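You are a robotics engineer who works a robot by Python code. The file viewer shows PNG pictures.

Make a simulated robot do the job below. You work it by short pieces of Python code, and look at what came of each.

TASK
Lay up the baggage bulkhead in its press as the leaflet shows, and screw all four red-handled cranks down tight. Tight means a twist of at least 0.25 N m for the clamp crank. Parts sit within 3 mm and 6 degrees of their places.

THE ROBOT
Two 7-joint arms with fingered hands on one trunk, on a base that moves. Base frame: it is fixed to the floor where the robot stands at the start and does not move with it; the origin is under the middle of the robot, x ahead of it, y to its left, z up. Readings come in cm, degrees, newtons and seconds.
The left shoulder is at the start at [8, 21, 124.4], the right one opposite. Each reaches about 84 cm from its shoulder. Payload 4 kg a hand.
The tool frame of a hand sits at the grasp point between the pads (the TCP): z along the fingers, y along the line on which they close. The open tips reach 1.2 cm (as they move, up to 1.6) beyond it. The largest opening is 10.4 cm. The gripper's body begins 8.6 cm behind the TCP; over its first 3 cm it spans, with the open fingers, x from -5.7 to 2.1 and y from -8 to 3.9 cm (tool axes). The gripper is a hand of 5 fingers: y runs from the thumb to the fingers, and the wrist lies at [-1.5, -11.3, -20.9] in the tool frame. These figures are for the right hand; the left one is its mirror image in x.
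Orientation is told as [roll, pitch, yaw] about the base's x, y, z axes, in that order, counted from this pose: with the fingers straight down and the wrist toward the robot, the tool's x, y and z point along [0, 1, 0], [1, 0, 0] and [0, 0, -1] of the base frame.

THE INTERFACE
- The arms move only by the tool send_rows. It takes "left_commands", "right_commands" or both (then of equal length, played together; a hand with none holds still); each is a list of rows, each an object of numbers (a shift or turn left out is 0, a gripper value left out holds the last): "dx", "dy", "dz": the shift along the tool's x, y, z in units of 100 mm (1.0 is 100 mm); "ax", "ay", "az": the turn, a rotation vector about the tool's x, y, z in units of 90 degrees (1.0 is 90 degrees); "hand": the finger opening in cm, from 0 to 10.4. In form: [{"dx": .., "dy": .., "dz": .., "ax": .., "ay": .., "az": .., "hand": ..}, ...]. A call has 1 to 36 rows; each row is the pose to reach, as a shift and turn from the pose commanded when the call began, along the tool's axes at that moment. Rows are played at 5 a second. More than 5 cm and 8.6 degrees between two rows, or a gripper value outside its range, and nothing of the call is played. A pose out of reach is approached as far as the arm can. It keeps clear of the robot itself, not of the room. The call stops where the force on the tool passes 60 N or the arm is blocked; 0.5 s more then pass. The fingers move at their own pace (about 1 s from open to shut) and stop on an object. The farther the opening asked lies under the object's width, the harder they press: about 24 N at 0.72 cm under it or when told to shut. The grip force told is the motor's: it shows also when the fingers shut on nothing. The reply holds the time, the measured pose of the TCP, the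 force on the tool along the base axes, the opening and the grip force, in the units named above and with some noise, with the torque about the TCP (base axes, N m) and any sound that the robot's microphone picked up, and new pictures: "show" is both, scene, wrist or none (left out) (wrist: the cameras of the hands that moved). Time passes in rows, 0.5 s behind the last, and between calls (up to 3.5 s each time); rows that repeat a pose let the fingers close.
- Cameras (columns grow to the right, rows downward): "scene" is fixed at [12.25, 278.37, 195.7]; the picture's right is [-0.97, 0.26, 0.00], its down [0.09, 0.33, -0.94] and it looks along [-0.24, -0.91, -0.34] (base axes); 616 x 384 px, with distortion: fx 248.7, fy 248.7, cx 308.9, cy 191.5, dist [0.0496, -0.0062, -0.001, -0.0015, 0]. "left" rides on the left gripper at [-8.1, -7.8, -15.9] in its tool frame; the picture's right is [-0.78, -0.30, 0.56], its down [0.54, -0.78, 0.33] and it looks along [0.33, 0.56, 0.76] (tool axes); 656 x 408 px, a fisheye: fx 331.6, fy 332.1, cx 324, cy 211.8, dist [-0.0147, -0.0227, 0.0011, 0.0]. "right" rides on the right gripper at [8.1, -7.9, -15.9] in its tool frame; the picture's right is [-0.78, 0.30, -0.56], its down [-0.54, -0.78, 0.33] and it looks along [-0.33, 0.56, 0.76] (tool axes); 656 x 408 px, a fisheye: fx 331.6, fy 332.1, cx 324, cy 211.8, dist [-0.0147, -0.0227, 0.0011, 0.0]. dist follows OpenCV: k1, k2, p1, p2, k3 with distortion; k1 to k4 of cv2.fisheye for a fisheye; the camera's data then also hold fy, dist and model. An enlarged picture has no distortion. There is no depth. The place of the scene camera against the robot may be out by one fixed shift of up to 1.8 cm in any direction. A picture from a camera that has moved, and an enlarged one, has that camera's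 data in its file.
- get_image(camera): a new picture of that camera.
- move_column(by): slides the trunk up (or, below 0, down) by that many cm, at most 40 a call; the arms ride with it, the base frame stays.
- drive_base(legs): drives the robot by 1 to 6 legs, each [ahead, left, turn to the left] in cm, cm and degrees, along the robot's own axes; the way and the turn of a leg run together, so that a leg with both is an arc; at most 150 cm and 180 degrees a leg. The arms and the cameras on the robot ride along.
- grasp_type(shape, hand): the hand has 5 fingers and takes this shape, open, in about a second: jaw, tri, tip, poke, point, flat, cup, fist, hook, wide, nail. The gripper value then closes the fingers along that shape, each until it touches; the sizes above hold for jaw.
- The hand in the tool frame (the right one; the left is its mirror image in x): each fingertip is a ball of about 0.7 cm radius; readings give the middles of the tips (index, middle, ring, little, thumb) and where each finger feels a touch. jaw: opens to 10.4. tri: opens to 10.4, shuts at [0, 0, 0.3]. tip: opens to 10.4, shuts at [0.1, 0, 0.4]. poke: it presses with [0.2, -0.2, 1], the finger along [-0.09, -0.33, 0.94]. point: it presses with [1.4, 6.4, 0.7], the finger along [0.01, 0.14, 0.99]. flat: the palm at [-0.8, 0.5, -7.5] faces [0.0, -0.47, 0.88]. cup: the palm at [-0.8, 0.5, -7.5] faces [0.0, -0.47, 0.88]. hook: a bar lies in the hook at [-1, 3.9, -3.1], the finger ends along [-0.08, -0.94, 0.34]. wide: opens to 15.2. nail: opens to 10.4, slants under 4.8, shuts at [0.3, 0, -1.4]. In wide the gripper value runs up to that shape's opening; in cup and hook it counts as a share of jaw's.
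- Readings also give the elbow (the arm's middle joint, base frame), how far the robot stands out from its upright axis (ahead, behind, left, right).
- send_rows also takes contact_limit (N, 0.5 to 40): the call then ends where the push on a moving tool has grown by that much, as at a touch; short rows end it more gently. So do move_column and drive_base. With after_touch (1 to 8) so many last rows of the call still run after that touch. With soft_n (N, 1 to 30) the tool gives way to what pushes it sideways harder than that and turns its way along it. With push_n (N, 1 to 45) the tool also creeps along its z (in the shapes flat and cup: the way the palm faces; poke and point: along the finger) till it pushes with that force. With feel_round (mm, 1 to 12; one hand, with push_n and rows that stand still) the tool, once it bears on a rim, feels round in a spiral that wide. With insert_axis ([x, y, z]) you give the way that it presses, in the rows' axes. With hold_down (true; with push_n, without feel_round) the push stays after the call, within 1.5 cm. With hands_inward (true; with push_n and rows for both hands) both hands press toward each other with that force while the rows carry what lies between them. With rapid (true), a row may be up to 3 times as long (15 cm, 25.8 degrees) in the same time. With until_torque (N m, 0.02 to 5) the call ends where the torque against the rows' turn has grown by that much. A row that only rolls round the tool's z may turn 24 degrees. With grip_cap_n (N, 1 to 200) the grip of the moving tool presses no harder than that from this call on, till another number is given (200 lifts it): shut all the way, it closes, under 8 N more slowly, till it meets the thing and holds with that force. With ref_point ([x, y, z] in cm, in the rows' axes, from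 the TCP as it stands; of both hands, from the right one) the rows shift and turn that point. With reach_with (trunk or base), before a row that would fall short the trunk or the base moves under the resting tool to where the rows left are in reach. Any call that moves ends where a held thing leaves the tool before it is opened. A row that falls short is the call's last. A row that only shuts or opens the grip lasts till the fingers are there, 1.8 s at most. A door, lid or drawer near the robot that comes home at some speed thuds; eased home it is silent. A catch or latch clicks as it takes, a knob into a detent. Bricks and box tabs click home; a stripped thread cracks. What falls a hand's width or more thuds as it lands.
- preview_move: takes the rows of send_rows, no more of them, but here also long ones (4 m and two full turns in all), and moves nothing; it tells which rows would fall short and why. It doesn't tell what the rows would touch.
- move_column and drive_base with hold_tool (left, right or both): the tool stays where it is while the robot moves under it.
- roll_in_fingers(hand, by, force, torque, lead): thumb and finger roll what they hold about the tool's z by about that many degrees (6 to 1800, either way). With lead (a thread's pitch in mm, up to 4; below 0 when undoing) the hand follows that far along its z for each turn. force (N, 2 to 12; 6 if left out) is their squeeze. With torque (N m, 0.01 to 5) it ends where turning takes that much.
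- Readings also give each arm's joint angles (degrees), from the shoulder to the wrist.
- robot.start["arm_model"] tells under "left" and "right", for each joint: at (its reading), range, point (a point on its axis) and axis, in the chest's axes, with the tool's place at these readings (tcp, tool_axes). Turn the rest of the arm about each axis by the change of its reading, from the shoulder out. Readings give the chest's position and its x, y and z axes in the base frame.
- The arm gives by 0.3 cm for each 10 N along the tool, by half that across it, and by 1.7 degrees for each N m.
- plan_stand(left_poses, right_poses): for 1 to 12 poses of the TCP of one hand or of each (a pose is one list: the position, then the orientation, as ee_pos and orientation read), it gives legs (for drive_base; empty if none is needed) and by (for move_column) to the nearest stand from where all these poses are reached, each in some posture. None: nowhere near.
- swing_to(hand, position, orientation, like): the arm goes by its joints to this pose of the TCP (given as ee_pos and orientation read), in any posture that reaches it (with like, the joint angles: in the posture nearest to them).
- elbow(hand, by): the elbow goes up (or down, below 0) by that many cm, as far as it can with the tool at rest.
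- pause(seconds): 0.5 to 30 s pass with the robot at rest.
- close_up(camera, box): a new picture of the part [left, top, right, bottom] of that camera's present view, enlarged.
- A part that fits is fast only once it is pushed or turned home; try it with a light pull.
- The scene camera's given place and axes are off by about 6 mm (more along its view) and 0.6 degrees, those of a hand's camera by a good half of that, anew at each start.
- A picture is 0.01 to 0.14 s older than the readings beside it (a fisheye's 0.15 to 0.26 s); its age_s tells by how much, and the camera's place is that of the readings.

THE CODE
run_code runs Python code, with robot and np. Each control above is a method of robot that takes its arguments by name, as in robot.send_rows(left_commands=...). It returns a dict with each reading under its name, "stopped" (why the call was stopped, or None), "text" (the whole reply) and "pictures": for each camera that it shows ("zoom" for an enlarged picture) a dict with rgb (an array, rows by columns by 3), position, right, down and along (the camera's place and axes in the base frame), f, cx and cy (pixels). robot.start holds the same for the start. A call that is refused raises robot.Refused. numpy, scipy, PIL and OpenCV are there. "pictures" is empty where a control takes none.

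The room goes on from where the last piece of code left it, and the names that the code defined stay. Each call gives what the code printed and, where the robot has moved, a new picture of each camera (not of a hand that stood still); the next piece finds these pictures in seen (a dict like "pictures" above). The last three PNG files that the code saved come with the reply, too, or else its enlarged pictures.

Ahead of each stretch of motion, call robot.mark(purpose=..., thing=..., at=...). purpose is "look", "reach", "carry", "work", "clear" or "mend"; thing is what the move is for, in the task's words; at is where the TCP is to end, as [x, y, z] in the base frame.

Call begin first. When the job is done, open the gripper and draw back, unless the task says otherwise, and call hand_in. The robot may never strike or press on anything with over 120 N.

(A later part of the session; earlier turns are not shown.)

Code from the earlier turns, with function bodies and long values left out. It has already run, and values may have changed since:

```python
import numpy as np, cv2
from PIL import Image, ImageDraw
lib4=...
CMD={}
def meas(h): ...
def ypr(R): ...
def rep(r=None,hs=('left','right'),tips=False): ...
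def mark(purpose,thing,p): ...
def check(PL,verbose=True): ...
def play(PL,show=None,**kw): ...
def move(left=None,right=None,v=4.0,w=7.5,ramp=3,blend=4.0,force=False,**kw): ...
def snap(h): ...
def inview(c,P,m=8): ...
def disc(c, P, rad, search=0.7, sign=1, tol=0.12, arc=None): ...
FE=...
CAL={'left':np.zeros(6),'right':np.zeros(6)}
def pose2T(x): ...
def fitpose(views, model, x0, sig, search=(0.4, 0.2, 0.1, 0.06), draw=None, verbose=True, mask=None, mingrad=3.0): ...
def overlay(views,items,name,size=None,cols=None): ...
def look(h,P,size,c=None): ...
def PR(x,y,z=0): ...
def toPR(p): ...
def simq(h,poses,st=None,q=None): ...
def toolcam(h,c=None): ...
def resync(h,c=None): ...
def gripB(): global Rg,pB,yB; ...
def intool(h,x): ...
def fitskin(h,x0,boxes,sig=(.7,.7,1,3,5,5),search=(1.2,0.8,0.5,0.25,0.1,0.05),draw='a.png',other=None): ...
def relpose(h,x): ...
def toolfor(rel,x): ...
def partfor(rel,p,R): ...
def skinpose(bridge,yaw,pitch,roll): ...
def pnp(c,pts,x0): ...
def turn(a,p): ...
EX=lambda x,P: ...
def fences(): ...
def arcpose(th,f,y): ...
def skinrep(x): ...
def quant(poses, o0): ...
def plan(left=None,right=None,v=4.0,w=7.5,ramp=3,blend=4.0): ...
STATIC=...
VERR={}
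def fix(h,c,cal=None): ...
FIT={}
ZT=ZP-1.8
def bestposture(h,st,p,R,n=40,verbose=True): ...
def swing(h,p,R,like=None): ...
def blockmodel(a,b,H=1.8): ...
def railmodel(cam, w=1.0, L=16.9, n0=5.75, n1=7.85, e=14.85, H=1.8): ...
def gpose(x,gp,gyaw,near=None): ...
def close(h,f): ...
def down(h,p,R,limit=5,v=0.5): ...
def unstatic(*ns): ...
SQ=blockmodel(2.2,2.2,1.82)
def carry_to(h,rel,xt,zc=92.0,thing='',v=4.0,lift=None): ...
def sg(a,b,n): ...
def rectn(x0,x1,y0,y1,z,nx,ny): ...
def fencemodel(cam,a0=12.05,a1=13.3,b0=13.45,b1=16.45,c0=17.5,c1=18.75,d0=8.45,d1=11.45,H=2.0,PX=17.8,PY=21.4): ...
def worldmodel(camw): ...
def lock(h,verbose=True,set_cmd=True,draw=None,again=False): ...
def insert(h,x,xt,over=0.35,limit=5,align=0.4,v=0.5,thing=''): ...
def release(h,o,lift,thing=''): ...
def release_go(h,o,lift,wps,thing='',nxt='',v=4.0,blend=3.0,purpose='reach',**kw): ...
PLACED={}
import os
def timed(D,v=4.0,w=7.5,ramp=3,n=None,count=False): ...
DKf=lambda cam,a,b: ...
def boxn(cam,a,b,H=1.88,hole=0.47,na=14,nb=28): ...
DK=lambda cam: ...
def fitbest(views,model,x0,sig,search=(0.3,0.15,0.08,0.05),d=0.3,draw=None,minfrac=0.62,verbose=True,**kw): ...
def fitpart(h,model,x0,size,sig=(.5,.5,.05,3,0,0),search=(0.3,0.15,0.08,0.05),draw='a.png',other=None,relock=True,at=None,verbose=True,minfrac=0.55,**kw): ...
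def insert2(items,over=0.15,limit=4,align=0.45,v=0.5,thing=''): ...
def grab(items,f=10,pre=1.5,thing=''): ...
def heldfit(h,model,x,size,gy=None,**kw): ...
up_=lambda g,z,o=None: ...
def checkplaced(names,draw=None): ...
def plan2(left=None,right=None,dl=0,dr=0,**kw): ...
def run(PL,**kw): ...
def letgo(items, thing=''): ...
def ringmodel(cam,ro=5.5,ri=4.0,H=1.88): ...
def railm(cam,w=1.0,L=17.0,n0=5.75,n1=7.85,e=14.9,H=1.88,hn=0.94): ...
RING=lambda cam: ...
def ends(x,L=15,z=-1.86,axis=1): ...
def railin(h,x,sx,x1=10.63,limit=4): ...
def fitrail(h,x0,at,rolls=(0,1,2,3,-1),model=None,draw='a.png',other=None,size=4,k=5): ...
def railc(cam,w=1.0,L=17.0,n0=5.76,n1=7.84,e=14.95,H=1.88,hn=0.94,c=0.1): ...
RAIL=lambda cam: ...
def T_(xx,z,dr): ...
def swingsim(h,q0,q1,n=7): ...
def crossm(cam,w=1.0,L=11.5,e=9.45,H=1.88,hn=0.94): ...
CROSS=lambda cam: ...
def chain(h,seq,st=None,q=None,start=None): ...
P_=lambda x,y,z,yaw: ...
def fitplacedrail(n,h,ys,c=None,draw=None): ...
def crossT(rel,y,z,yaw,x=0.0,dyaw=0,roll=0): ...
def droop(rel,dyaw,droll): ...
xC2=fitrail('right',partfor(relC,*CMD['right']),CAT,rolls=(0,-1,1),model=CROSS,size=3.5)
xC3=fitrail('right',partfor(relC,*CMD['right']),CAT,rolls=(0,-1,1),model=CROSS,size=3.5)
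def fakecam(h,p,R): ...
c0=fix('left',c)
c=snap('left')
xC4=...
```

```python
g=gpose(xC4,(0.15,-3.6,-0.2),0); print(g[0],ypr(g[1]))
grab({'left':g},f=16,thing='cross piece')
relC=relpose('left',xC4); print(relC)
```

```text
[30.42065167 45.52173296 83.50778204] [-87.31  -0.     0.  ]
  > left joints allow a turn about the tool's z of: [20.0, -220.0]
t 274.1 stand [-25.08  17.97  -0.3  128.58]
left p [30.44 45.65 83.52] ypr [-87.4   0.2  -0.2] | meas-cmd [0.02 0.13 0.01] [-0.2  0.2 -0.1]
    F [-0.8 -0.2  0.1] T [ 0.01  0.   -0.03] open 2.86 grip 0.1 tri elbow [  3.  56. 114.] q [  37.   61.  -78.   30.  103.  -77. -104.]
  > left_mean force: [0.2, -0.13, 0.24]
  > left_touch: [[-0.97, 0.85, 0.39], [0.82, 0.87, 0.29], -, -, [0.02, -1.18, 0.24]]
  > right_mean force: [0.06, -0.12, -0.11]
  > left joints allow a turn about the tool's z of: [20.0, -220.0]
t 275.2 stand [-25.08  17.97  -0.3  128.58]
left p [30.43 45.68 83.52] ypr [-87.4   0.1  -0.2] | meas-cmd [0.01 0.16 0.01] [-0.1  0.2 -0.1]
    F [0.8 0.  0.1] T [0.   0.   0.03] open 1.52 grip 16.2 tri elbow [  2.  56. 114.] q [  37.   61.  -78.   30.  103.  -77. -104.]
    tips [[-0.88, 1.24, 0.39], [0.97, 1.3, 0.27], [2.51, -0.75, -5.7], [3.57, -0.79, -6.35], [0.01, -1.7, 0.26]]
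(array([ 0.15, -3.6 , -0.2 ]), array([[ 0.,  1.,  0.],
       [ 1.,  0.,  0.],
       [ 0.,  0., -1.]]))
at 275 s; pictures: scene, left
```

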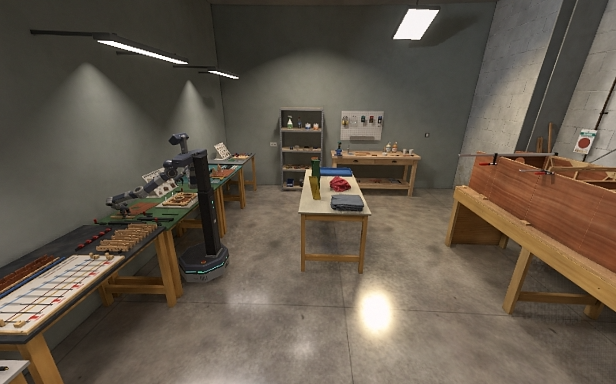

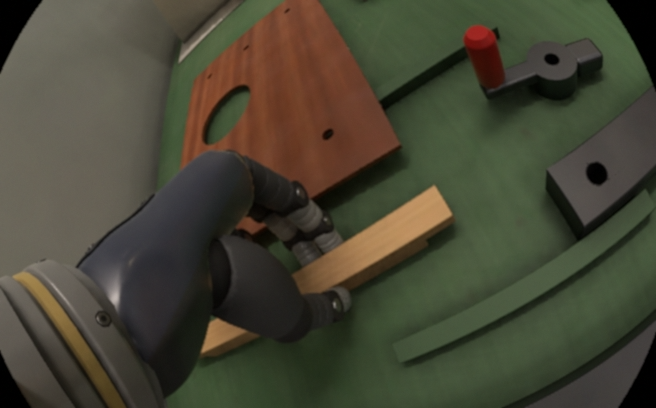

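```python
t1=crossT(relC,6.8,9.3,-90); t2=crossT(relC,6.8,5.0,-90)
wps=[up_(CMD['left'],93.0,0.0),t1,t2]
PL=plan(left=wps,v=4.0,w=7.5,ramp=3,blend=4.0); print(len(PL['left']), check(PL))
for q in PL['left']: print(q[0].round(1), ypr(q[1]), q[2])
print(simq('left',PL['left']))
```

```text
05457   25.84498324    0.0007666    46.35238539   76.95358335  -74.36494054   53.38784169  106.81737567  -89.15501676  -81.31997462]
 [   2.11775177   61.54780115  123.26672251   22.86797136    0.00066481   46.28044636   80.84725145  -72.47669577   54.02469715  108.73249117  -92.13202864  -78.45999402]
 [   2.5321757    61.58242617  125.309401     19.78322269    0.00068673   45.78614917   84.91203036  -70.51021484   53.5110588   110.74672526  -95.21677731  -76.0292907 ]
 [   3.01239112   61.37110777  127.46136495   16.57077887    0.00080583   44.88380919   89.15081173  -68.57837986   51.82928459  112.74825954  -98.42922113  -74.04015459]
 [   3.5413706    60.88614208  129.72362337   13.1969292     0.00103883   43.54970936   93.5768711   -66.79581156   48.91575645  114.61981466 -101.8030708   -72.53497053]
 [   4.10717201   60.08045586  132.10247492    9.60902601    0.0014846    41.70803977   98.2195712   -65.28938469   44.63483634  116.22804811 -105.39097399  -71.60043858]
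 [   4.70446335   58.8706788   134.6156199     5.72232678    0.00248099   39.19271182  103.13775223  -64.22334338   38.71123953  117.39802261 -109.27767322  -71.40656376]
 [   5.34331753   57.08219644  137.31045888    1.37960081    0.00000768   35.62025587  108.45866246  -63.87674358   30.50920901  117.83421763 -113.62039919  -72.33630498]
 [   4.27715902   53.90602444  143.67458207    0.            0.00083881   30.81718516  119.59813451  -97.01385568   18.21249463  147.55258626 -115.          -79.33834458]
 [   3.40602055   52.43085161  146.07654308    0.            1.46725813   29.20974545  124.         -113.36087175   15.54252803  164.         -115.          -80.21657233]
 [   3.59432093   52.22212241  146.01427296    0.            3.92219032   28.49764385  124.         -111.01004861   12.48930024  164.         -115.          -78.75721766]
 [   3.79032596   51.99649359  145.9506425     0.            6.43921604   27.75239681  124.         -108.64455672    9.46480103  164.         -115.          -77.38638294]
 [   3.97526964   51.78597583  145.88389324    0.            9.00246528   27.05948733  124.         -106.20048183    6.59764743  164.         -115.          -76.08703156]
 [   4.08994349   51.70330397  145.80486373    0.           11.6180269    26.70980266  124.         -103.3594114     4.24839845  164.         -115.          -74.76623908]
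 [   4.20643625   51.61855509  145.7235764     0.           14.2758365    26.36605     124.         -100.47137024    2.          164.         -115.          -73.46849048]
 [   5.64339993   51.3747048   143.96845987    0.           16.36655018   26.77210899  124.          -28.0506991     2.           95.24506458 -115.          -70.36454379]
 [   6.2098989    50.51206578  143.7910868     0.           19.38403386   27.11788108  124.            6.94843384    2.           62.69925642 -115.          -69.27568853]
 [   6.11458166   50.69534888  143.79667943    0.           22.92889331   27.68881551  124.            8.46378783    2.           62.69925642 -115.          -68.3614073 ]
 [   6.05167364   50.80815372  143.80516741    0.           25.54847931   28.11208862  124.           10.29095564    2.           62.69925642 -115.          -67.24693648]
 [   6.0860965    50.73226748  143.81158152    0.           22.00676043   28.01416031  124.           11.42546793    2.           62.69925642 -115.          -66.25462964]
 [   6.21034014   50.48060101  143.81418426    0.           18.74231419   27.42153047  124.           11.77788798    2.           62.69925642 -115.          -65.45459973]
 [   6.40804109   50.07361594  143.81240625    0.           15.97542711   26.3896277   124.           11.33105081    2.           62.69925642 -115.          -64.85418887]
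 [   6.67686929   49.26703972  143.96072557    0.           14.62607645   21.63678881  124.          -27.13965295    2.           97.07642548 -115.          -63.98145561]
 [   7.35132689   47.40397261  144.0365352     0.           13.83764247   16.90061709  124.          -32.24172598    2.           97.07642548 -115.          -63.36738357]
 [   7.7608618    45.82812446  144.16090474    0.           13.36806297   12.82525933  124.          -39.49102218    2.           99.53670736 -115.          -62.92323713]
 [   3.60062984   54.24157515  144.26935592    0.            2.77518647   33.46308441  124.          -45.94677734   43.30370074  125.77818725 -115.          -38.58371125]
 [   3.69866122   54.03941256  144.33508869    0.            0.59032749   32.80186673  124.          -49.02169635   46.16589045  128.13561265 -115.          -37.14046186]
 [   3.92192759   55.43544705  142.54057123    3.90626625    0.00000192   35.11787232  120.09373375  -48.43546148   56.70605047  129.08257607 -110.79002583  -32.72035482]
 [   4.00540997   56.93577932  140.40093326    8.41278474    0.00000121   37.59426802  115.58721526  -48.26709932   68.06419715  129.24333594 -105.20873635  -28.48245139]
 [   4.08000964   57.97981395  138.47792572   12.38283915    0.00165412   39.1537276   111.61716085  -49.05212433   77.86092396  128.55444082  -99.89548559  -24.95094702]
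 [   4.17741262   58.68107851  136.74471022   15.92734114    0.00125593   40.05242371  108.07265886  -50.63799835   86.51081879  127.13893776  -94.70265673  -21.82715556]
 [   4.32358863   59.09982388  135.19181059   19.10434923    0.00123218   40.40731297  104.89565077  -52.98327767   94.22739263  125.01062643  -89.53231116  -18.91730271]
 [   4.54817508   59.2627122   133.81810698   21.94613926    0.00137408   40.25188399  102.05386074  -56.10981005  101.10430583  122.1223046   -84.30986182  -16.07029383]
 [   4.88464176   59.17317776  132.62559045   24.47312471    0.00160973   39.56825946   99.52687529  -60.07124107  107.16142956  118.38432691  -78.97832665  -13.14003369]
 [   5.37023414   58.81301534  131.61233606   26.70841227    0.00187787   38.2984709    97.29158773  -64.92529176  112.36230667  113.67561271  -73.50540439   -9.96132953]
 [   6.04286974   58.14047574  130.76016187   28.69985655    0.00000034   36.3506893    95.30014345  -70.69384217  116.62222849  107.85923097  -67.90675948   -6.32961102]
 [   6.9242002    57.09852711  130.01301328   27.1662357     0.00000039   33.63278987   93.44299962  -77.30492338  119.8337643   100.79262865  -62.2930159    -2.00585572]
 [   7.99924202   55.62681759  129.24293609   25.1242591     0.00171687   30.08674796   91.49050986  -84.51618343  121.8757409    92.37895163  -56.93987274    3.24457955]
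 [   9.17707422   53.70840694  128.21637386   24.35679441    0.00150213   25.78285631   89.03343753  -91.84941657  122.64320559   82.67425382  -52.35095137    9.47116963]
 [  10.25379571   51.44968449  126.63385543   24.90207136    0.00187384   21.04639373   85.54966662  -98.63903684  122.09792864   72.09203714  -49.12384394   16.19016764]
 [  10.96240971   49.07597901  124.34012632   26.73301427    0.00000084   16.36732826   80.76762478 -104.30210461  120.26698573   61.54502292  -47.45335848   22.34300251]
 [  11.11954737   46.80368055  121.53256239   29.75282093    0.00000073   12.087004     75.02328388 -108.64855905  117.24717907   52.00140965  -46.76258801   27.07195568]
 [  10.67444447   44.97892178  118.6014029    33.87576238    0.00000069    8.74808793   68.96096474 -112.15422058  113.12423762   43.9367794   -45.78421261   29.93592308]
 [  10.07785336   44.55557759  116.8709122    32.23841538    0.00057989    8.13924856   65.25761919 -114.76158462  109.90572694   39.6739441   -43.87310464   30.3043034 ]
 [   9.74368016   44.57834363  116.13675143   30.82615626    0.00002876    8.32827122   63.64248829 -116.17384374  108.22317872   37.92562592  -42.50959242   30.12091165]
 [   9.60938237   44.58348172  115.85433354   30.30341203    0.00000119    8.39628179   63.01775993 -116.69658797  107.5401438    37.27345517  -41.96984118   30.04387176]
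 [   9.57806417   44.58437878  115.78944042   30.18467646    0.00034312    8.41154528   62.87391007 -116.81532354  107.38080227   37.12498415  -41.84484932   30.02564269]]
at 275 s; pictures: scene
```

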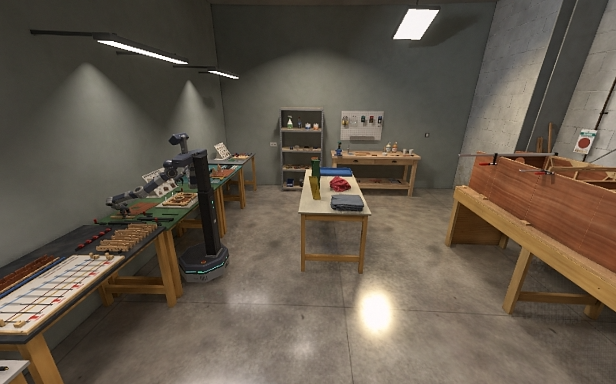

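```python
print(up_(CMD['left'],1.0,0.0)[0]-CMD['left'][0])
wps=[up_(CMD['left'],9.5,0.0),t1,t2]
PL=plan(left=wps,v=4.0,w=7.5,ramp=3,blend=4.0); print(len(PL['left']), check(PL))
for q in PL['left']: print(q[0].round(1), ypr(q[1]), q[2])
s=simq('left',PL['left']); print(np.round(s[::2],0))
```

```text
[0. 0. 1.]
20 True
[30.4 45.5 84.8] [-87.31  -0.     0.  ] 0.0
[30.4 45.5 87.4] [-87.31  -0.     0.  ] 0.0
[30.1 45.2 91.3] [-87.34  -0.     0.  ] 0.0
[28.  42.7 93. ] [-87.52  -0.     0.  ] 0.0
[25.4 39.7 93. ] [-87.73  -0.     0.  ] 0.0
[22.8 36.8 93. ] [-87.95  -0.     0.  ] 0.0
[20.3 33.8 93. ] [-88.16  -0.     0.  ] 0.0
[17.7 30.9 93. ] [-88.38  -0.     0.  ] 0.0
[15.1 27.9 92.9] [-88.59  -0.     0.  ] 0.0
[12.6 25.  92.9] [-88.81  -0.     0.  ] 0.0
[10.  22.  92.9] [-89.02  -0.     0.  ] 0.0
[ 7.4 19.1 92.9] [-89.24  -0.     0.  ] 0.0
[ 4.9 16.1 92.9] [-89.46  -0.     0.  ] 0.0
[ 2.3 13.2 92.9] [-89.67  -0.     0.  ] 0.0
[-0.3 10.2 92.9] [-89.89  -0.     0.  ] 0.0
[-2.8  7.3 92.5] [-90.1  -0.    0. ] 0.0
[-3.7  6.3 90.5] [-90.17  -0.     0.  ] 0.0
[-3.7  6.3 89.2] [-90.17  -0.     0.  ] 0.0
[-3.7  6.3 88.7] [-90.17  -0.     0.  ] 0.0
[-3.7  6.3 88.6] [-90.17  -0.     0.  ] 0.0
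[[   2.   57.  114.   31.    0.   38.   62.  -78.   33.  103.  -77. -102.]
 [   1.   59.  116.   35.    0.   44.   66.  -79.   45.  103.  -80.  -92.]
 [  -2.   61.  115.   39.    0.   52.   63.  -83.   68.   98.  -76.  -77.]
 [  -4.   61.  113.   44.    0.   56.   60.  -88.   85.   93.  -71.  -65.]
 [  -5.   61.  112.   49.    0.   56.   57.  -94.   98.   85.  -66.  -52.]
 [  -4.   59.  111.   40.    0.   52.   54.  -99.  107.   74.  -62.  -37.]
 [  -2.   56.  109.   34.    0.   44.   49. -102.  113.   60.  -61.  -20.]
 [   0.   51.  107.   33.    0.   30.   43. -101.  114.   46.  -63.   -5.]
 [  -0.   47.  105.   37.    0.   20.   37. -101.  110.   36.  -62.    2.]
 [  -1.   47.  105.   39.    0.   21.   36. -104.  108.   35.  -59.    1.]]
at 275 s; pictures: scene
```

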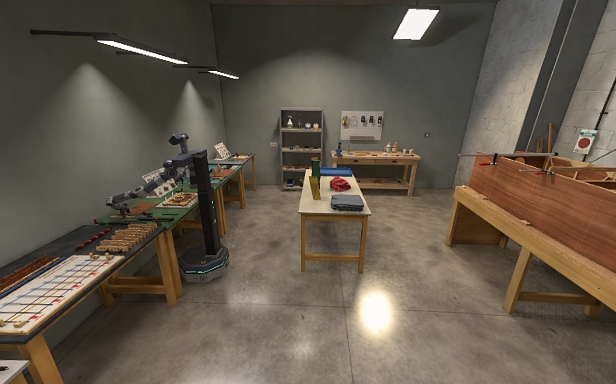

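```python
mark('carry','cross piece',crossT(relC,6.8,2.28,-90)[0])
r=play(PL); rep(r,('left',))
c=lock('left',again=True)
x=partfor(relC,*CMD['left']); print(np.round(x,2))
x=fitpart('left',CROSS,x,3.0,sig=(.3,.3,.3,2,1,3),at=[(0,10,0),(0,-10,0),(0,-6,0)],other='right',minfrac=0.3)
relC=relpose('left',x); print(relC[0], toPR(x[:3]), ends(x,11.5,0))
```

```text
> left_touch: [[-0.87, 0.78, 0.43], [0.88, 0.89, 0.21], -, -, [-0.01, -1.26, 0.25]]
  > left joints allow a turn about the tool's z of: [170.0, -90.0]
t 280.1 stand [-25.08  17.97  -0.3  128.3 ]
left p [-3.66  6.1  88.7 ] ypr [-89.7   0.2  -0.1] | meas-cmd [ 0.04 -0.19  0.15] [-0.2  0.1  0.5]
    F [ 0.4 -0.1 -0.3] T [-0.03  0.03  0.01] open 1.28 grip 16.3 tri elbow [ -1.  47. 105.] q [  21.   37. -104.  108.   35.  -59.    1.]
lock left [(94, 114), (24, 40), (30, 30), (9, 16), (29, 33), (15, 15)] err [-0.01  0.07  0.05 -0.01 -0.18  0.03]
   actual-cmd [-0.01 -0.32  0.21] [-0.12  0.11  0.42]
[ -0.11   6.13  88.96 -89.75  -0.12  -0.11]
fit [-0.06, 6.27, 88.76, -90.91, 1.53, -1.27] inliers [(3, 63), (37, 61), (12, 46), (60, 86)]
[ 0.36179367 -3.63498112 -0.06516014] [0.03549959 6.64129538 5.00291026] [[11.53, 6.5, 4.75], [-11.46, 6.78, 5.26]]
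at 280 s; pictures: scene, left, a.png
```

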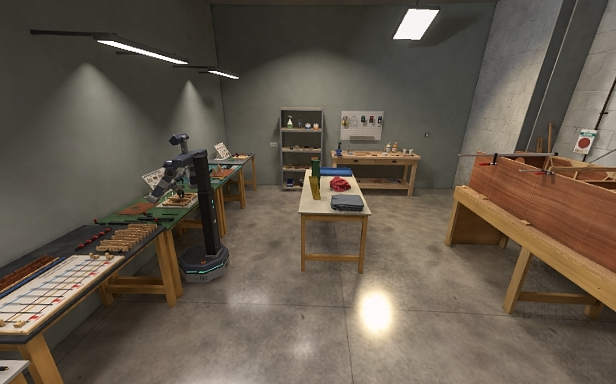

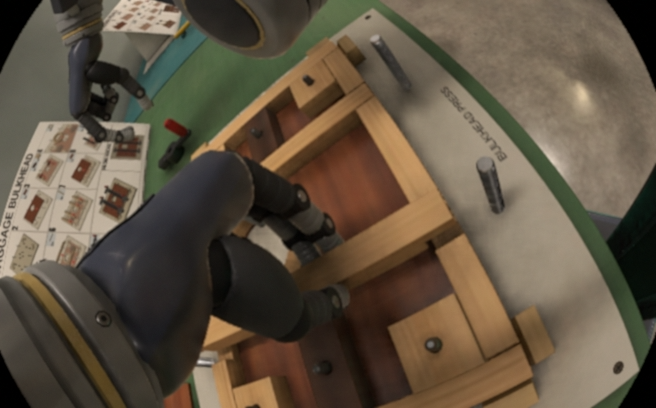

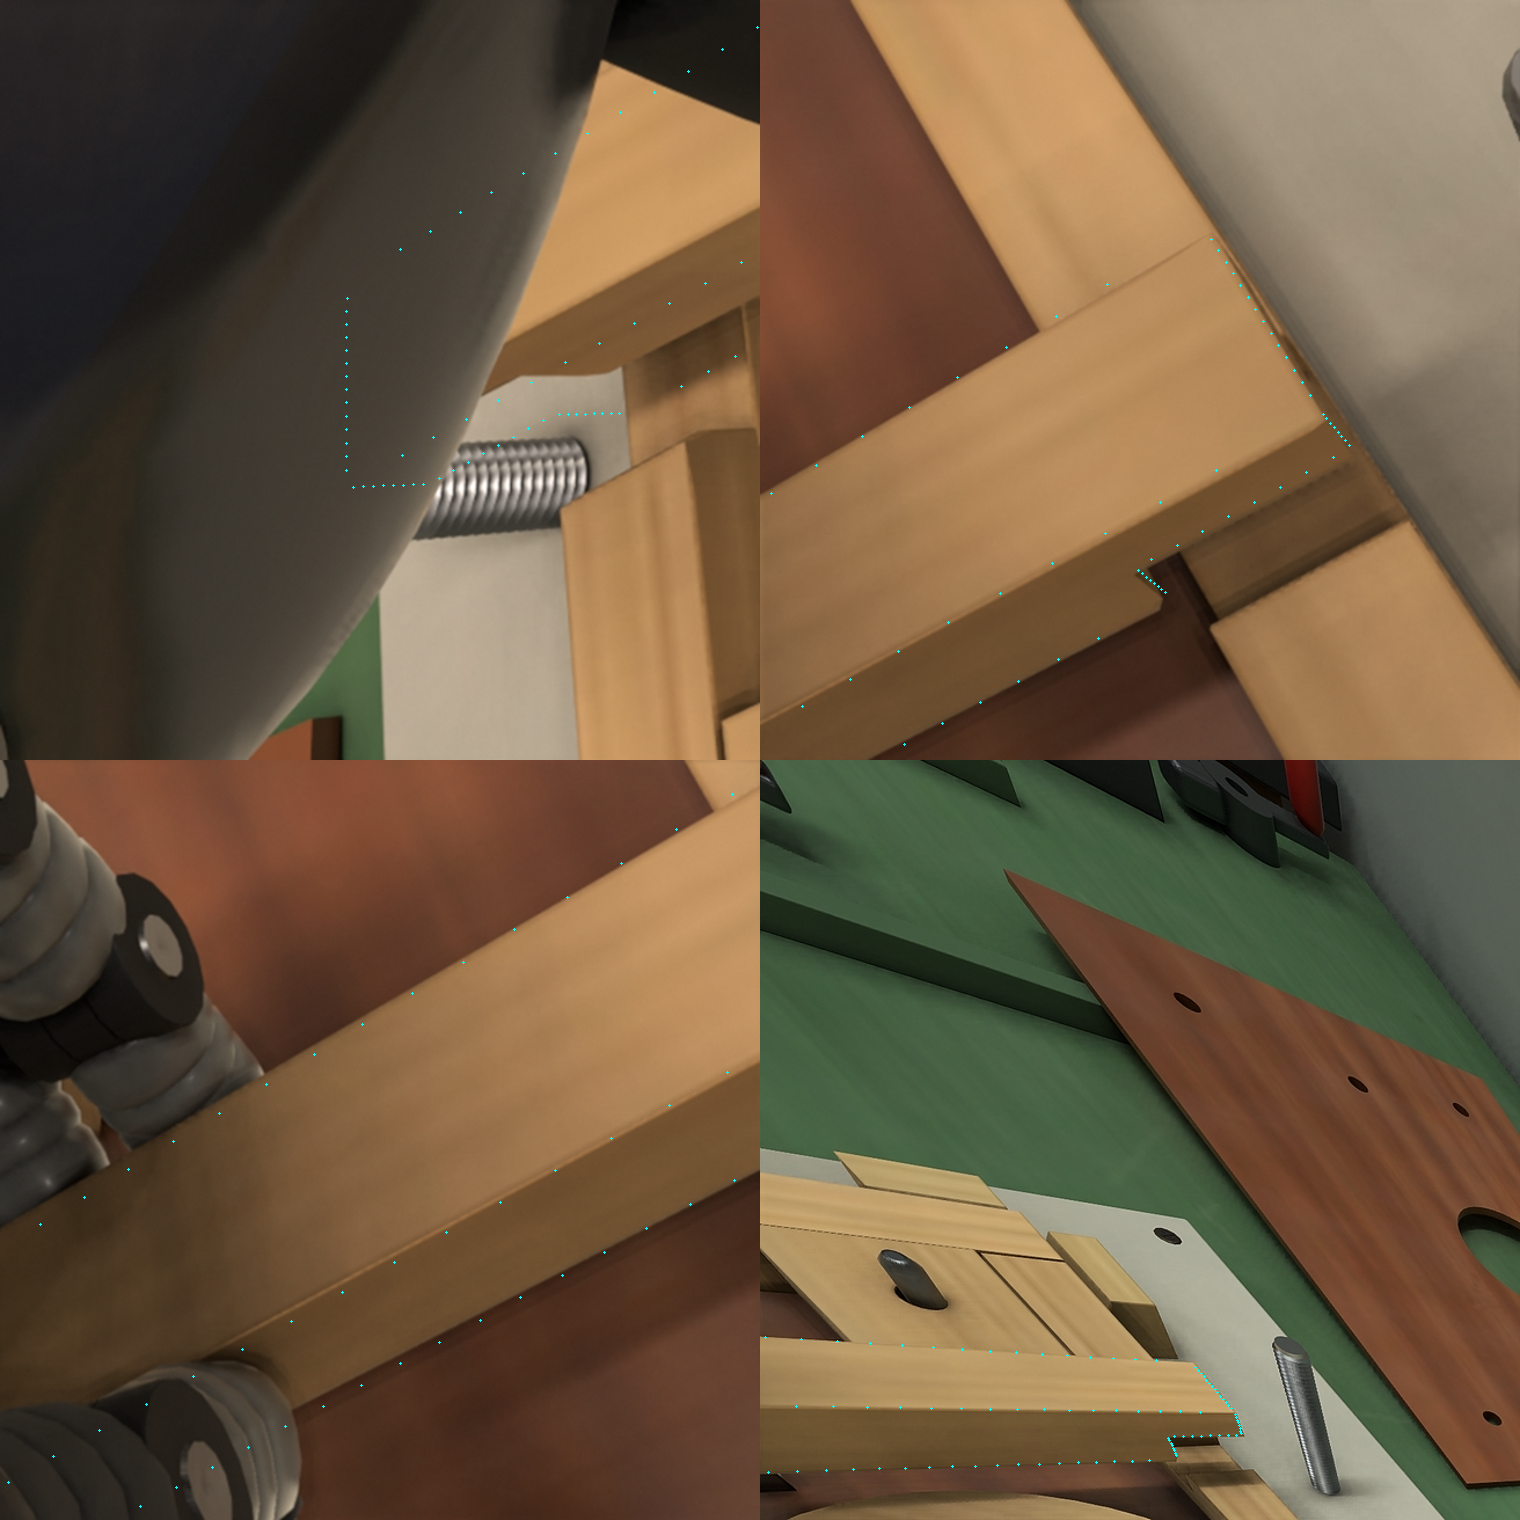

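```python
cl=lock('left',verbose=False); cr=lock('right',verbose=False)
q,Q=pose2T(x)
vs=[look('left',q+Q@np.array(a),3.0,cl) for a in [(0,9,0),(0,-10,0),(0,-6,0)]]+[look('right',q+Q@np.array(a),2.5,cr) for a in [(0,10,0),(0,5,0)]]
res=[]
for dy in (-2,-1,0):
  for ro in (-2,-1,0):
    x0=x.copy(); x0[3]=-90.9+dy; x0[5]=ro; x0[4]=0
    # keep grip point
    q0,Q0=pose2T(x0); x0[:3]+= (q+Q@np.array([0,-6,0]))-(q0+Q0@np.array([0,-6,0]))
    xx=fitpose(vs,CROSS,x0,(.3,.3,.3,2,1.5,3),search=(0.3,0.15,0.08,0.05),verbose=False); res.append((sum(a for a,b in FIT['inl']),xx,FIT['inl']))
res.sort(key=lambda t:-t[0])
for t in res[:5]: print(t[0],t[1].round(2),t[2],ends(t[1],11.5,0))
x=res[0][1]; overlay(vs,[(CROSS,x)],'a.png')
```

```text
253 [ -0.16   6.1   88.91 -92.11   1.23  -0.19] [(30, 72), (47, 64), (36, 47), (67, 85), (73, 85)] [[11.44, 6.09, 5.11], [-11.55, 6.86, 5.19]]
251 [ -0.16   6.1   88.91 -92.11   1.22  -0.19] [(30, 72), (47, 64), (36, 47), (67, 85), (71, 85)] [[11.44, 6.09, 5.11], [-11.55, 6.86, 5.19]]
247 [ -0.16   6.1   88.91 -92.11   1.14  -0.19] [(30, 72), (46, 64), (36, 47), (65, 85), (70, 85)] [[11.43, 6.09, 5.11], [-11.55, 6.86, 5.19]]
209 [ -0.13   6.13  88.87 -91.85   0.95  -0.41] [(0, 72), (47, 63), (28, 47), (68, 86), (66, 86)] [[11.46, 6.17, 5.04], [-11.53, 6.84, 5.2]]
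183 [ -0.15   6.13  88.98 -92.51   1.21  -1.1 ] [(23, 72), (39, 62), (34, 47), (42, 85), (45, 85)] [[11.43, 6.04, 5.0], [-11.54, 6.97, 5.44]]
at 280 s; pictures: a.png
```

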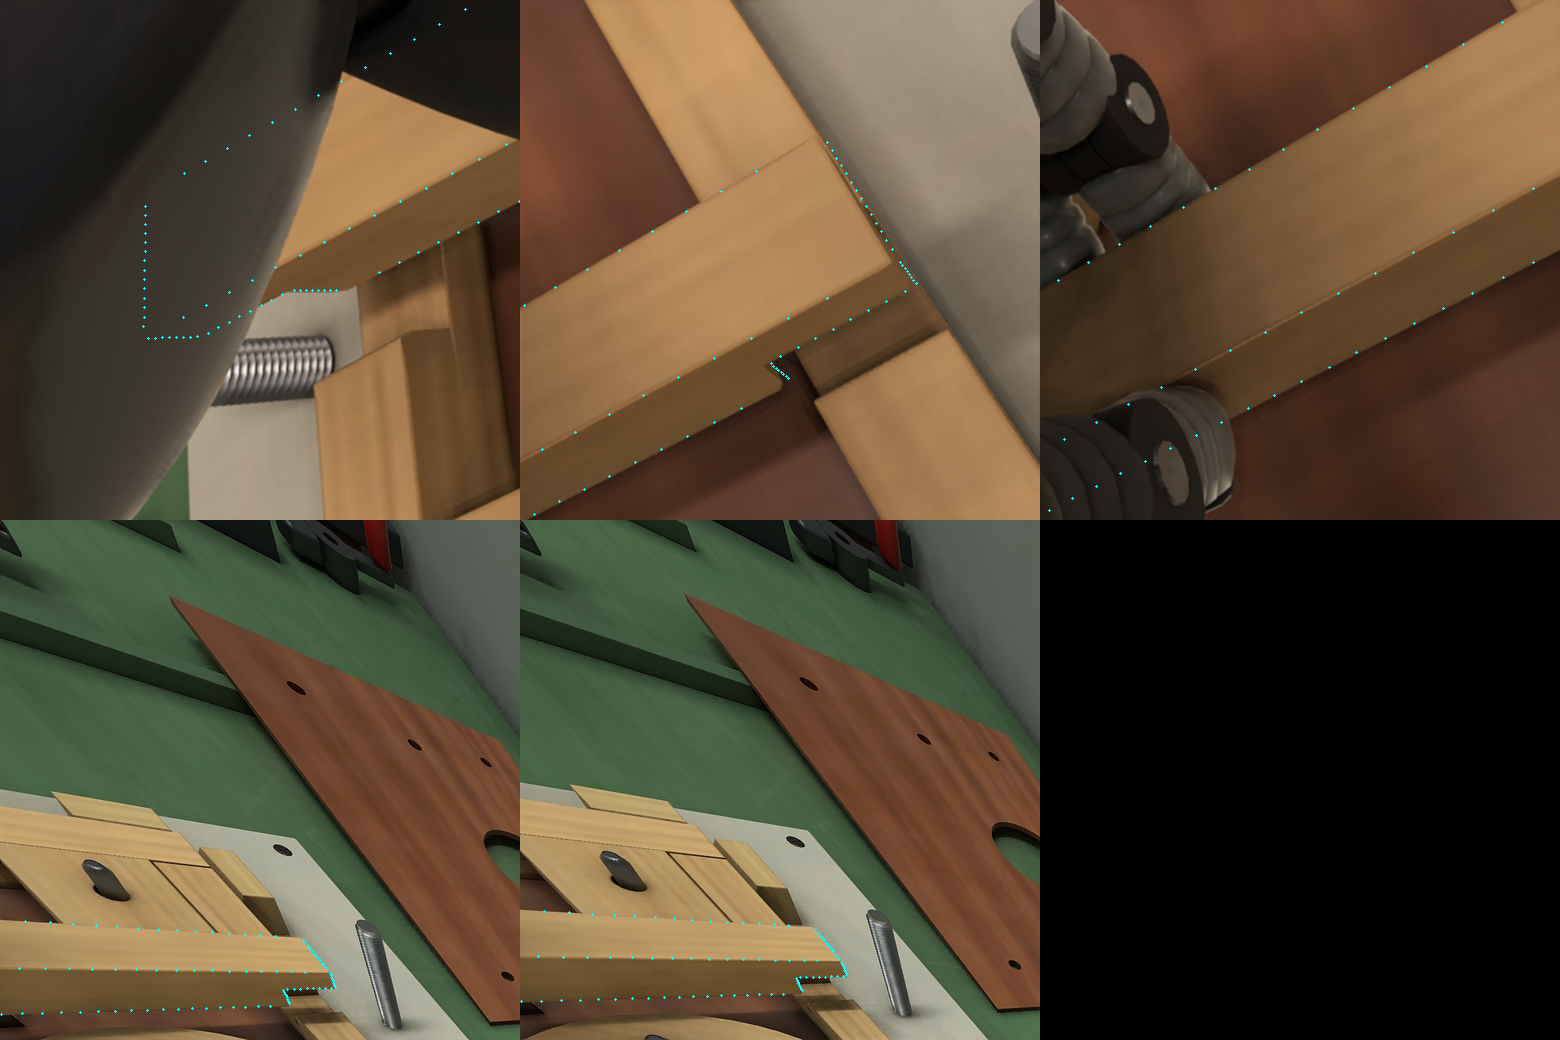

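```python
relC=relpose('left',x)
move(left=[crossT(relC,6.8,4.4,-90),crossT(relC,6.8,3.55,-90)],v=0.6,w=1.2,ramp=2,blend=0.3,contact_limit=4)
def refit(h,model,x,ats,other=None,oats=(),size=3.0,sig=(.3,.3,.3,2,1.5,3),dys=(-0.7,0,0.7),ros=(-0.7,0,0.7),piv=(0,0,0)):
    cl=lock(h,verbose=False); q,Q=pose2T(x)
    vs=[look(h,q+Q@np.array(a,float),size,cl) for a in ats if inview(cl,q+Q@np.array(a,float),4)]
    if other:
        cr=lock(other,verbose=False); vs+=[look(other,q+Q@np.array(a,float),size*0.85,cr) for a in oats if inview(cr,q+Q@np.array(a,float),4)]
    res=[]; piv=np.array(piv,float)
    for dy in dys:
        for ro in ros:
            x0=np.array(x,float); x0[3]+=dy; x0[5]+=ro; q0,Q0=pose2T(x0); x0[:3]+=(q+Q@piv)-(q0+Q0@piv)
            xx=fitpose(vs,model,x0,list(sig)+[0]*(len(x0)-6),search=(0.3,0.15,0.08,0.05),verbose=False); res.append((sum(a for a,b in FIT['inl']),xx,FIT['inl']))
    res.sort(key=lambda t:-t[0])
    for t in res[:3]: print(t[0],t[1].round(2),t[2])
    overlay(vs,[(model,res[0][1])],'a.png'); return res[0][1]
lock('left')
x=refit('left',CROSS,partfor(relC,*CMD['left']),[(0,8,0),(0,-10,0),(0,-6,0)],'right',[(0,10,0)],piv=(0,-3.6,0))
print(ends(x,11.5,0))
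```

```text
STOPPED: stopped in row 7 (left hand): the force on the tool changed by as much as was asked; the commanded pose now lies on the row's line, as far along as the tool got
  > left_touch: [[-0.9, 0.77, 0.37], [0.97, 0.92, 0.29], -, -, [-0.11, -1.18, 0.32]]
  > left joints allow a turn about the tool's z of: [180.0, -110.0]
  > stopped in row 7 (left hand): the force on the tool changed by as much as was asked; the commanded pose now lies on the row's line, as far along as the tool got
t 282.1 stand [-25.08  17.97  -0.3  128.3 ]
left p [-3.61  6.45 87.42] ypr [-88.    1.2   0.3] | meas-cmd [0. 0. 0.] [0. 0. 0.]
    F [0.5 0.1 2. ] T [ 0.03 -0.01 -0.04] open 1.27 grip 16.0 tri elbow [ -2.  48. 104.] q [  25.   35. -108.  108.   32.  -56.    2.]
lock left [(86, 113), (18, 36), (30, 30), (38, 51), (14, 16), (2, 6)] err [-0.06 -0.05 -0.01  0.16 -0.14 -0.04]
   actual-cmd [-0.1  -0.13  0.04] [-0.16 -0.02 -0.02]
107 [ -0.19   6.54  87.79 -90.05   0.39   3.37] [(12, 80), (49, 62), (35, 48), (11, 88)]
99 [ -0.18   6.44  87.56 -90.6    0.52   2.11] [(10, 77), (45, 62), (32, 48), (12, 89)]
99 [ -0.18   6.44  87.56 -90.6    0.53   2.11] [(10, 77), (45, 62), (32, 48), (12, 89)]
[[11.38, 6.93, 4.71], [-11.58, 6.89, 3.36]]
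at 282 s; pictures: scene, left, a.png
```

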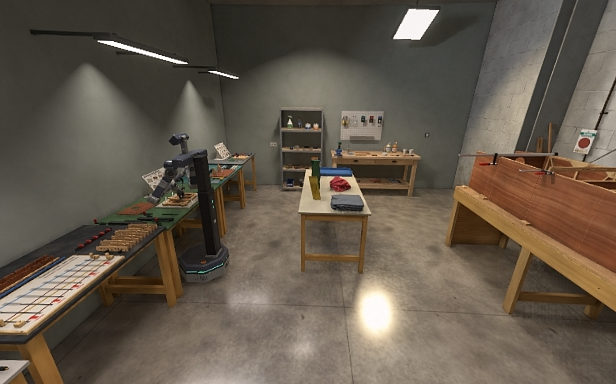

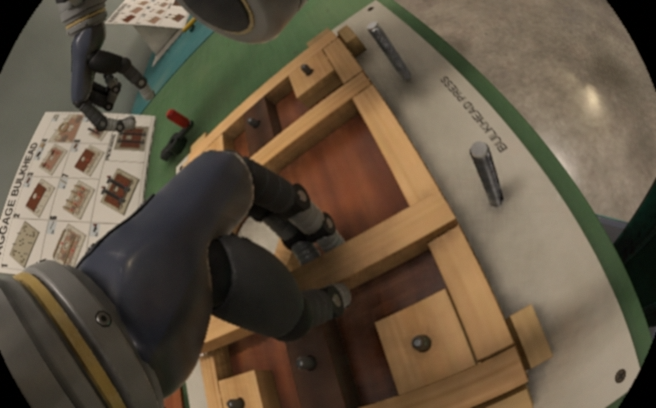

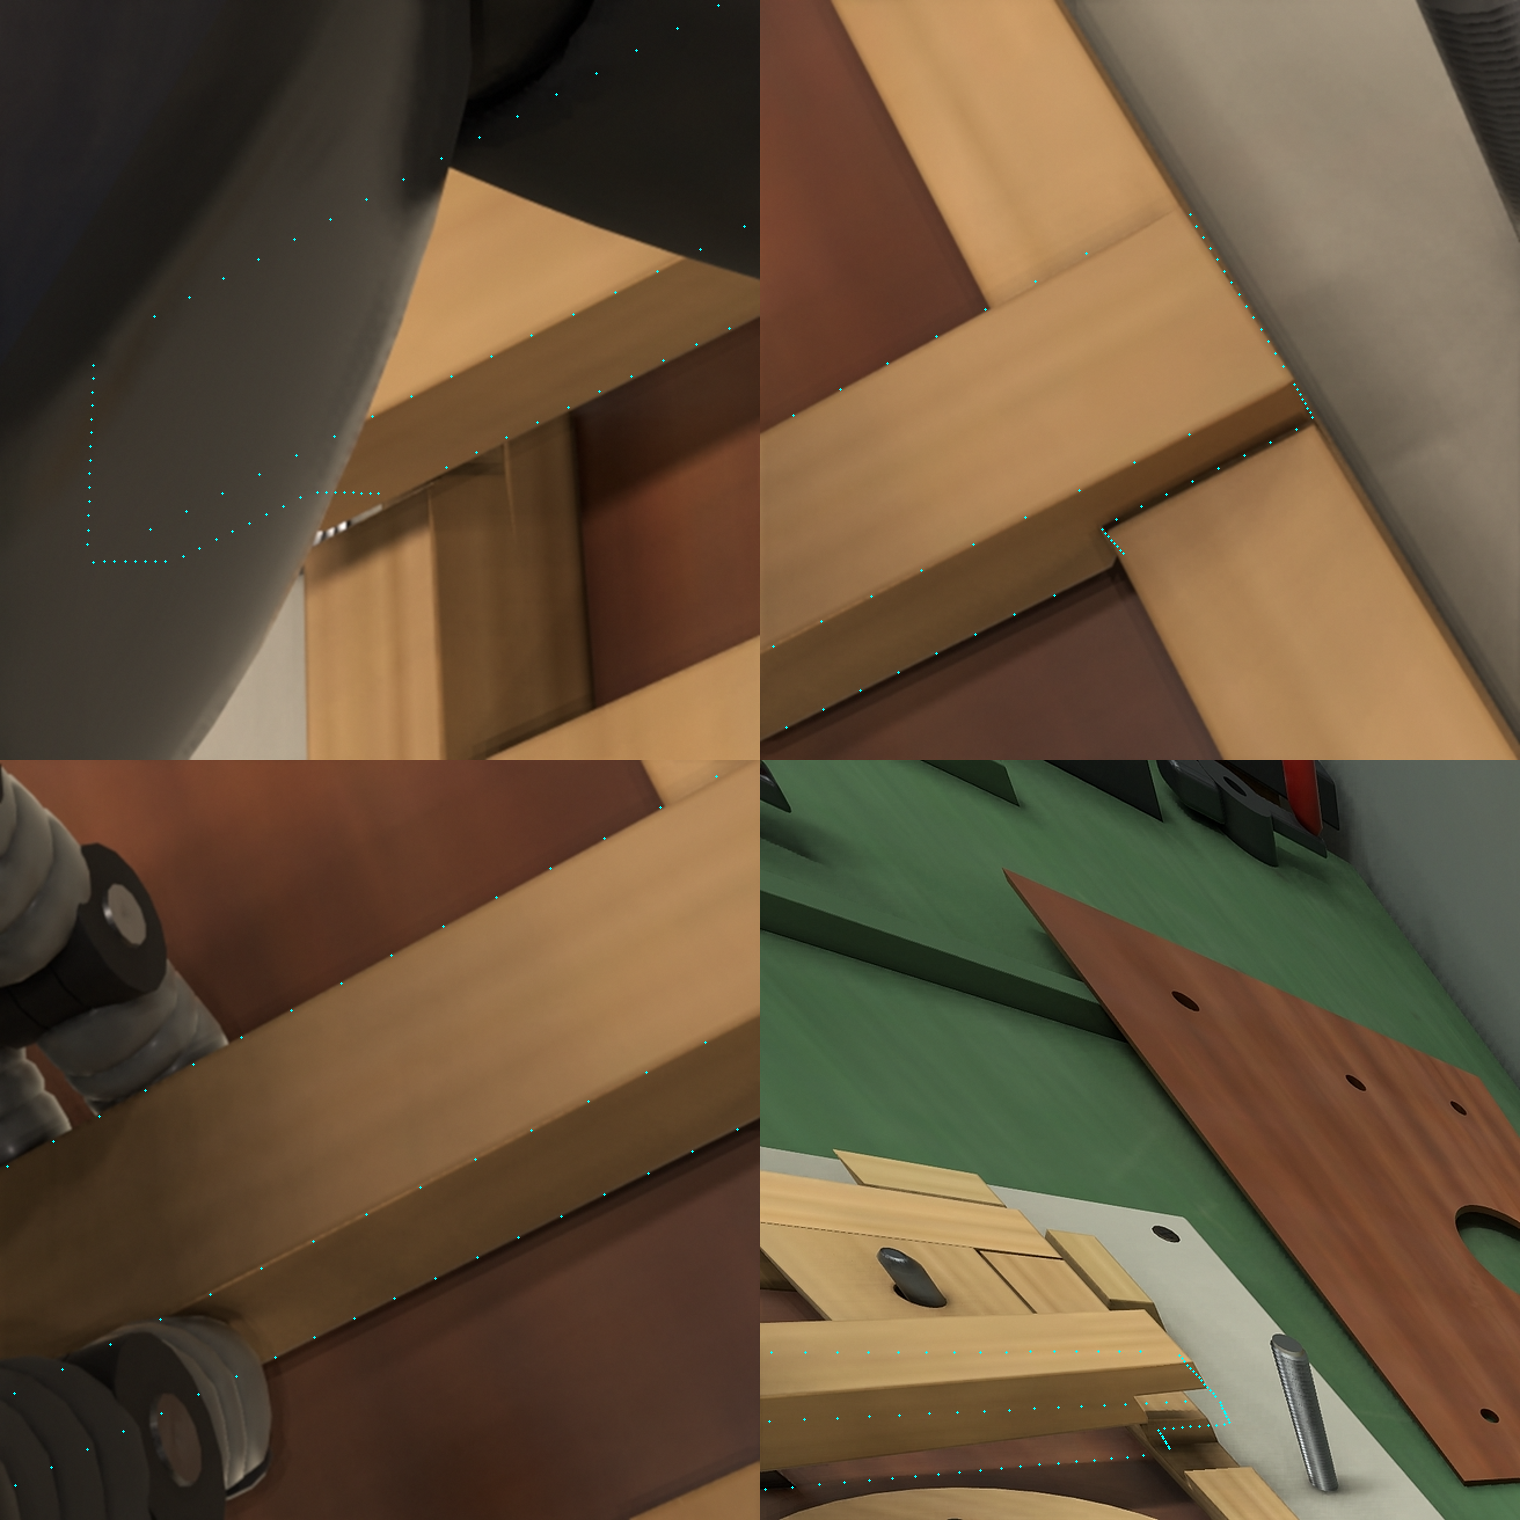

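```python
x=refit('left',CROSS,x,[(0,8,0),(0,-10,0),(0,-6,0)],'right',[(0,10,0),(0,3,0)],piv=(0,-7,0),dys=(-1.5,0,1.5),ros=(0,1.5,3,4.5),sig=(.3,.3,.4,2,2,3))
print(ends(x,11.5,0))
```

```text
169 [ -0.32   6.68  88.08 -88.57   0.25   6.75] [(17, 79), (43, 62), (37, 46), (72, 86)]
150 [ -0.24   6.68  88.1  -88.58   0.25   6.7 ] [(18, 79), (54, 62), (38, 45), (40, 86)]
149 [ -0.24   6.68  88.1  -88.59   0.25   6.7 ] [(18, 79), (54, 62), (38, 45), (39, 86)]
[[11.2, 7.36, 5.68], [-11.64, 6.73, 2.98]]
at 282 s; pictures: a.png
```

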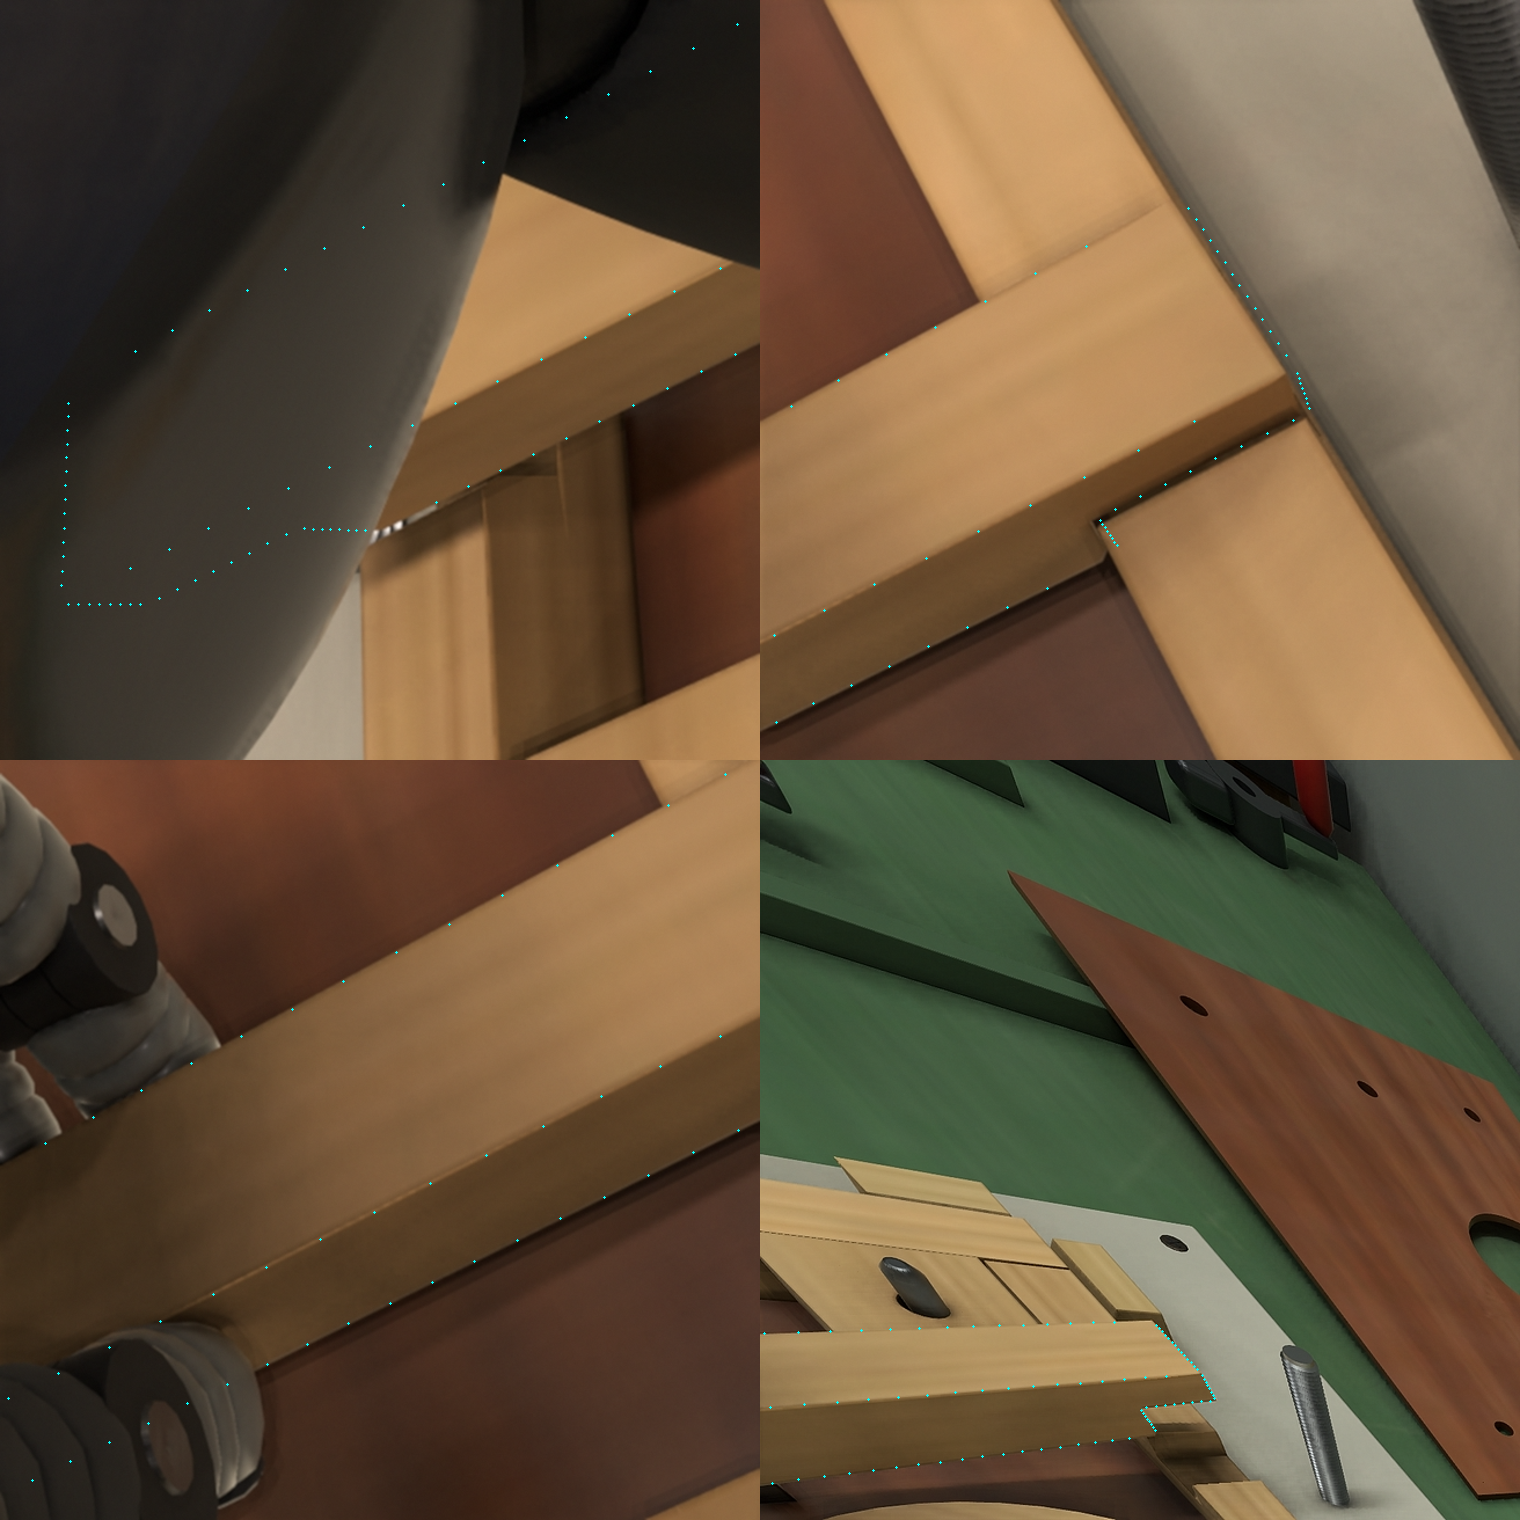

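```python
cl=lock('left',again=True); cr=lock('right',again=True)
Pm,_=DK(np.array([-10,-10,20.])); print(Pm.min(0),Pm.max(0))
Pm,_=CROSS(np.array([-10,-10,20.])); print(Pm.min(0),Pm.max(0))
Pm,_=RAIL(np.array([-10,-10,20.])); print(Pm.min(0),Pm.max(0))
vs=[look('left',PR(0,9.5,2.3),3.5,cl),look('left',PR(-10,8,2.3),3.5,cl),look('left',PR(8,9,2.3),3.5,cl),look('right',PR(8,7,2.3),3.5,cr),look('right',PR(1,6,2.3),3.5,cr)]
overlay(vs,[(CROSS,x),(DK,PLACED['D1']),(RAIL,PLACED['Rf']),(RAIL,PLACED['Rn']),(RING,PLACED['ring']),(SQ,PLACED['S4']),(SQ,PLACED['S3'])],'a.png',size=760,cols=2)
```

```text
lock left [(87, 113), (17, 36), (30, 30), (37, 51), (14, 16), (4, 6)] err [-0.05 -0.05 -0.02  0.16 -0.14 -0.04]
   actual-cmd [-0.  0. -0.] [-0. -0.  0.]
lock right [(52, 55), (30, 30), (31, 32), (7, 17), (12, 16), (3, 15)] err [ 0.06  0.   -0.01 -0.11 -0.05  0.05]
   actual-cmd [-0. -0. -0.] [ 0. -0.  0.]
[-1.6  -3.5  -1.88] [1.6 3.5 0. ]
[ -1.   -11.5   -1.87] [ 1.  11.5  0. ]
[ -1.   -17.    -1.88] [ 1. 17.  0.]
at 282 s; pictures: none, as the robot has not moved
```

View a.png

```text
The path a.png is not an absolute path, it should start with `/`. Maybe you meant /a.png?
```

```python
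overlay(vs,[(CROSS,x),(DK,PLACED['D1']),(RAIL,PLACED['Rf']),(RAIL,PLACED['Rn']),(RING,PLACED['ring']),(SQ,PLACED['S4']),(SQ,PLACED['S3'])],'b.png',size=760,cols=2)
print(os.getcwd(), len(vs))
```

```text
/workdir/runs/start0 5
at 282 s; pictures: none, as the robot has not moved
```

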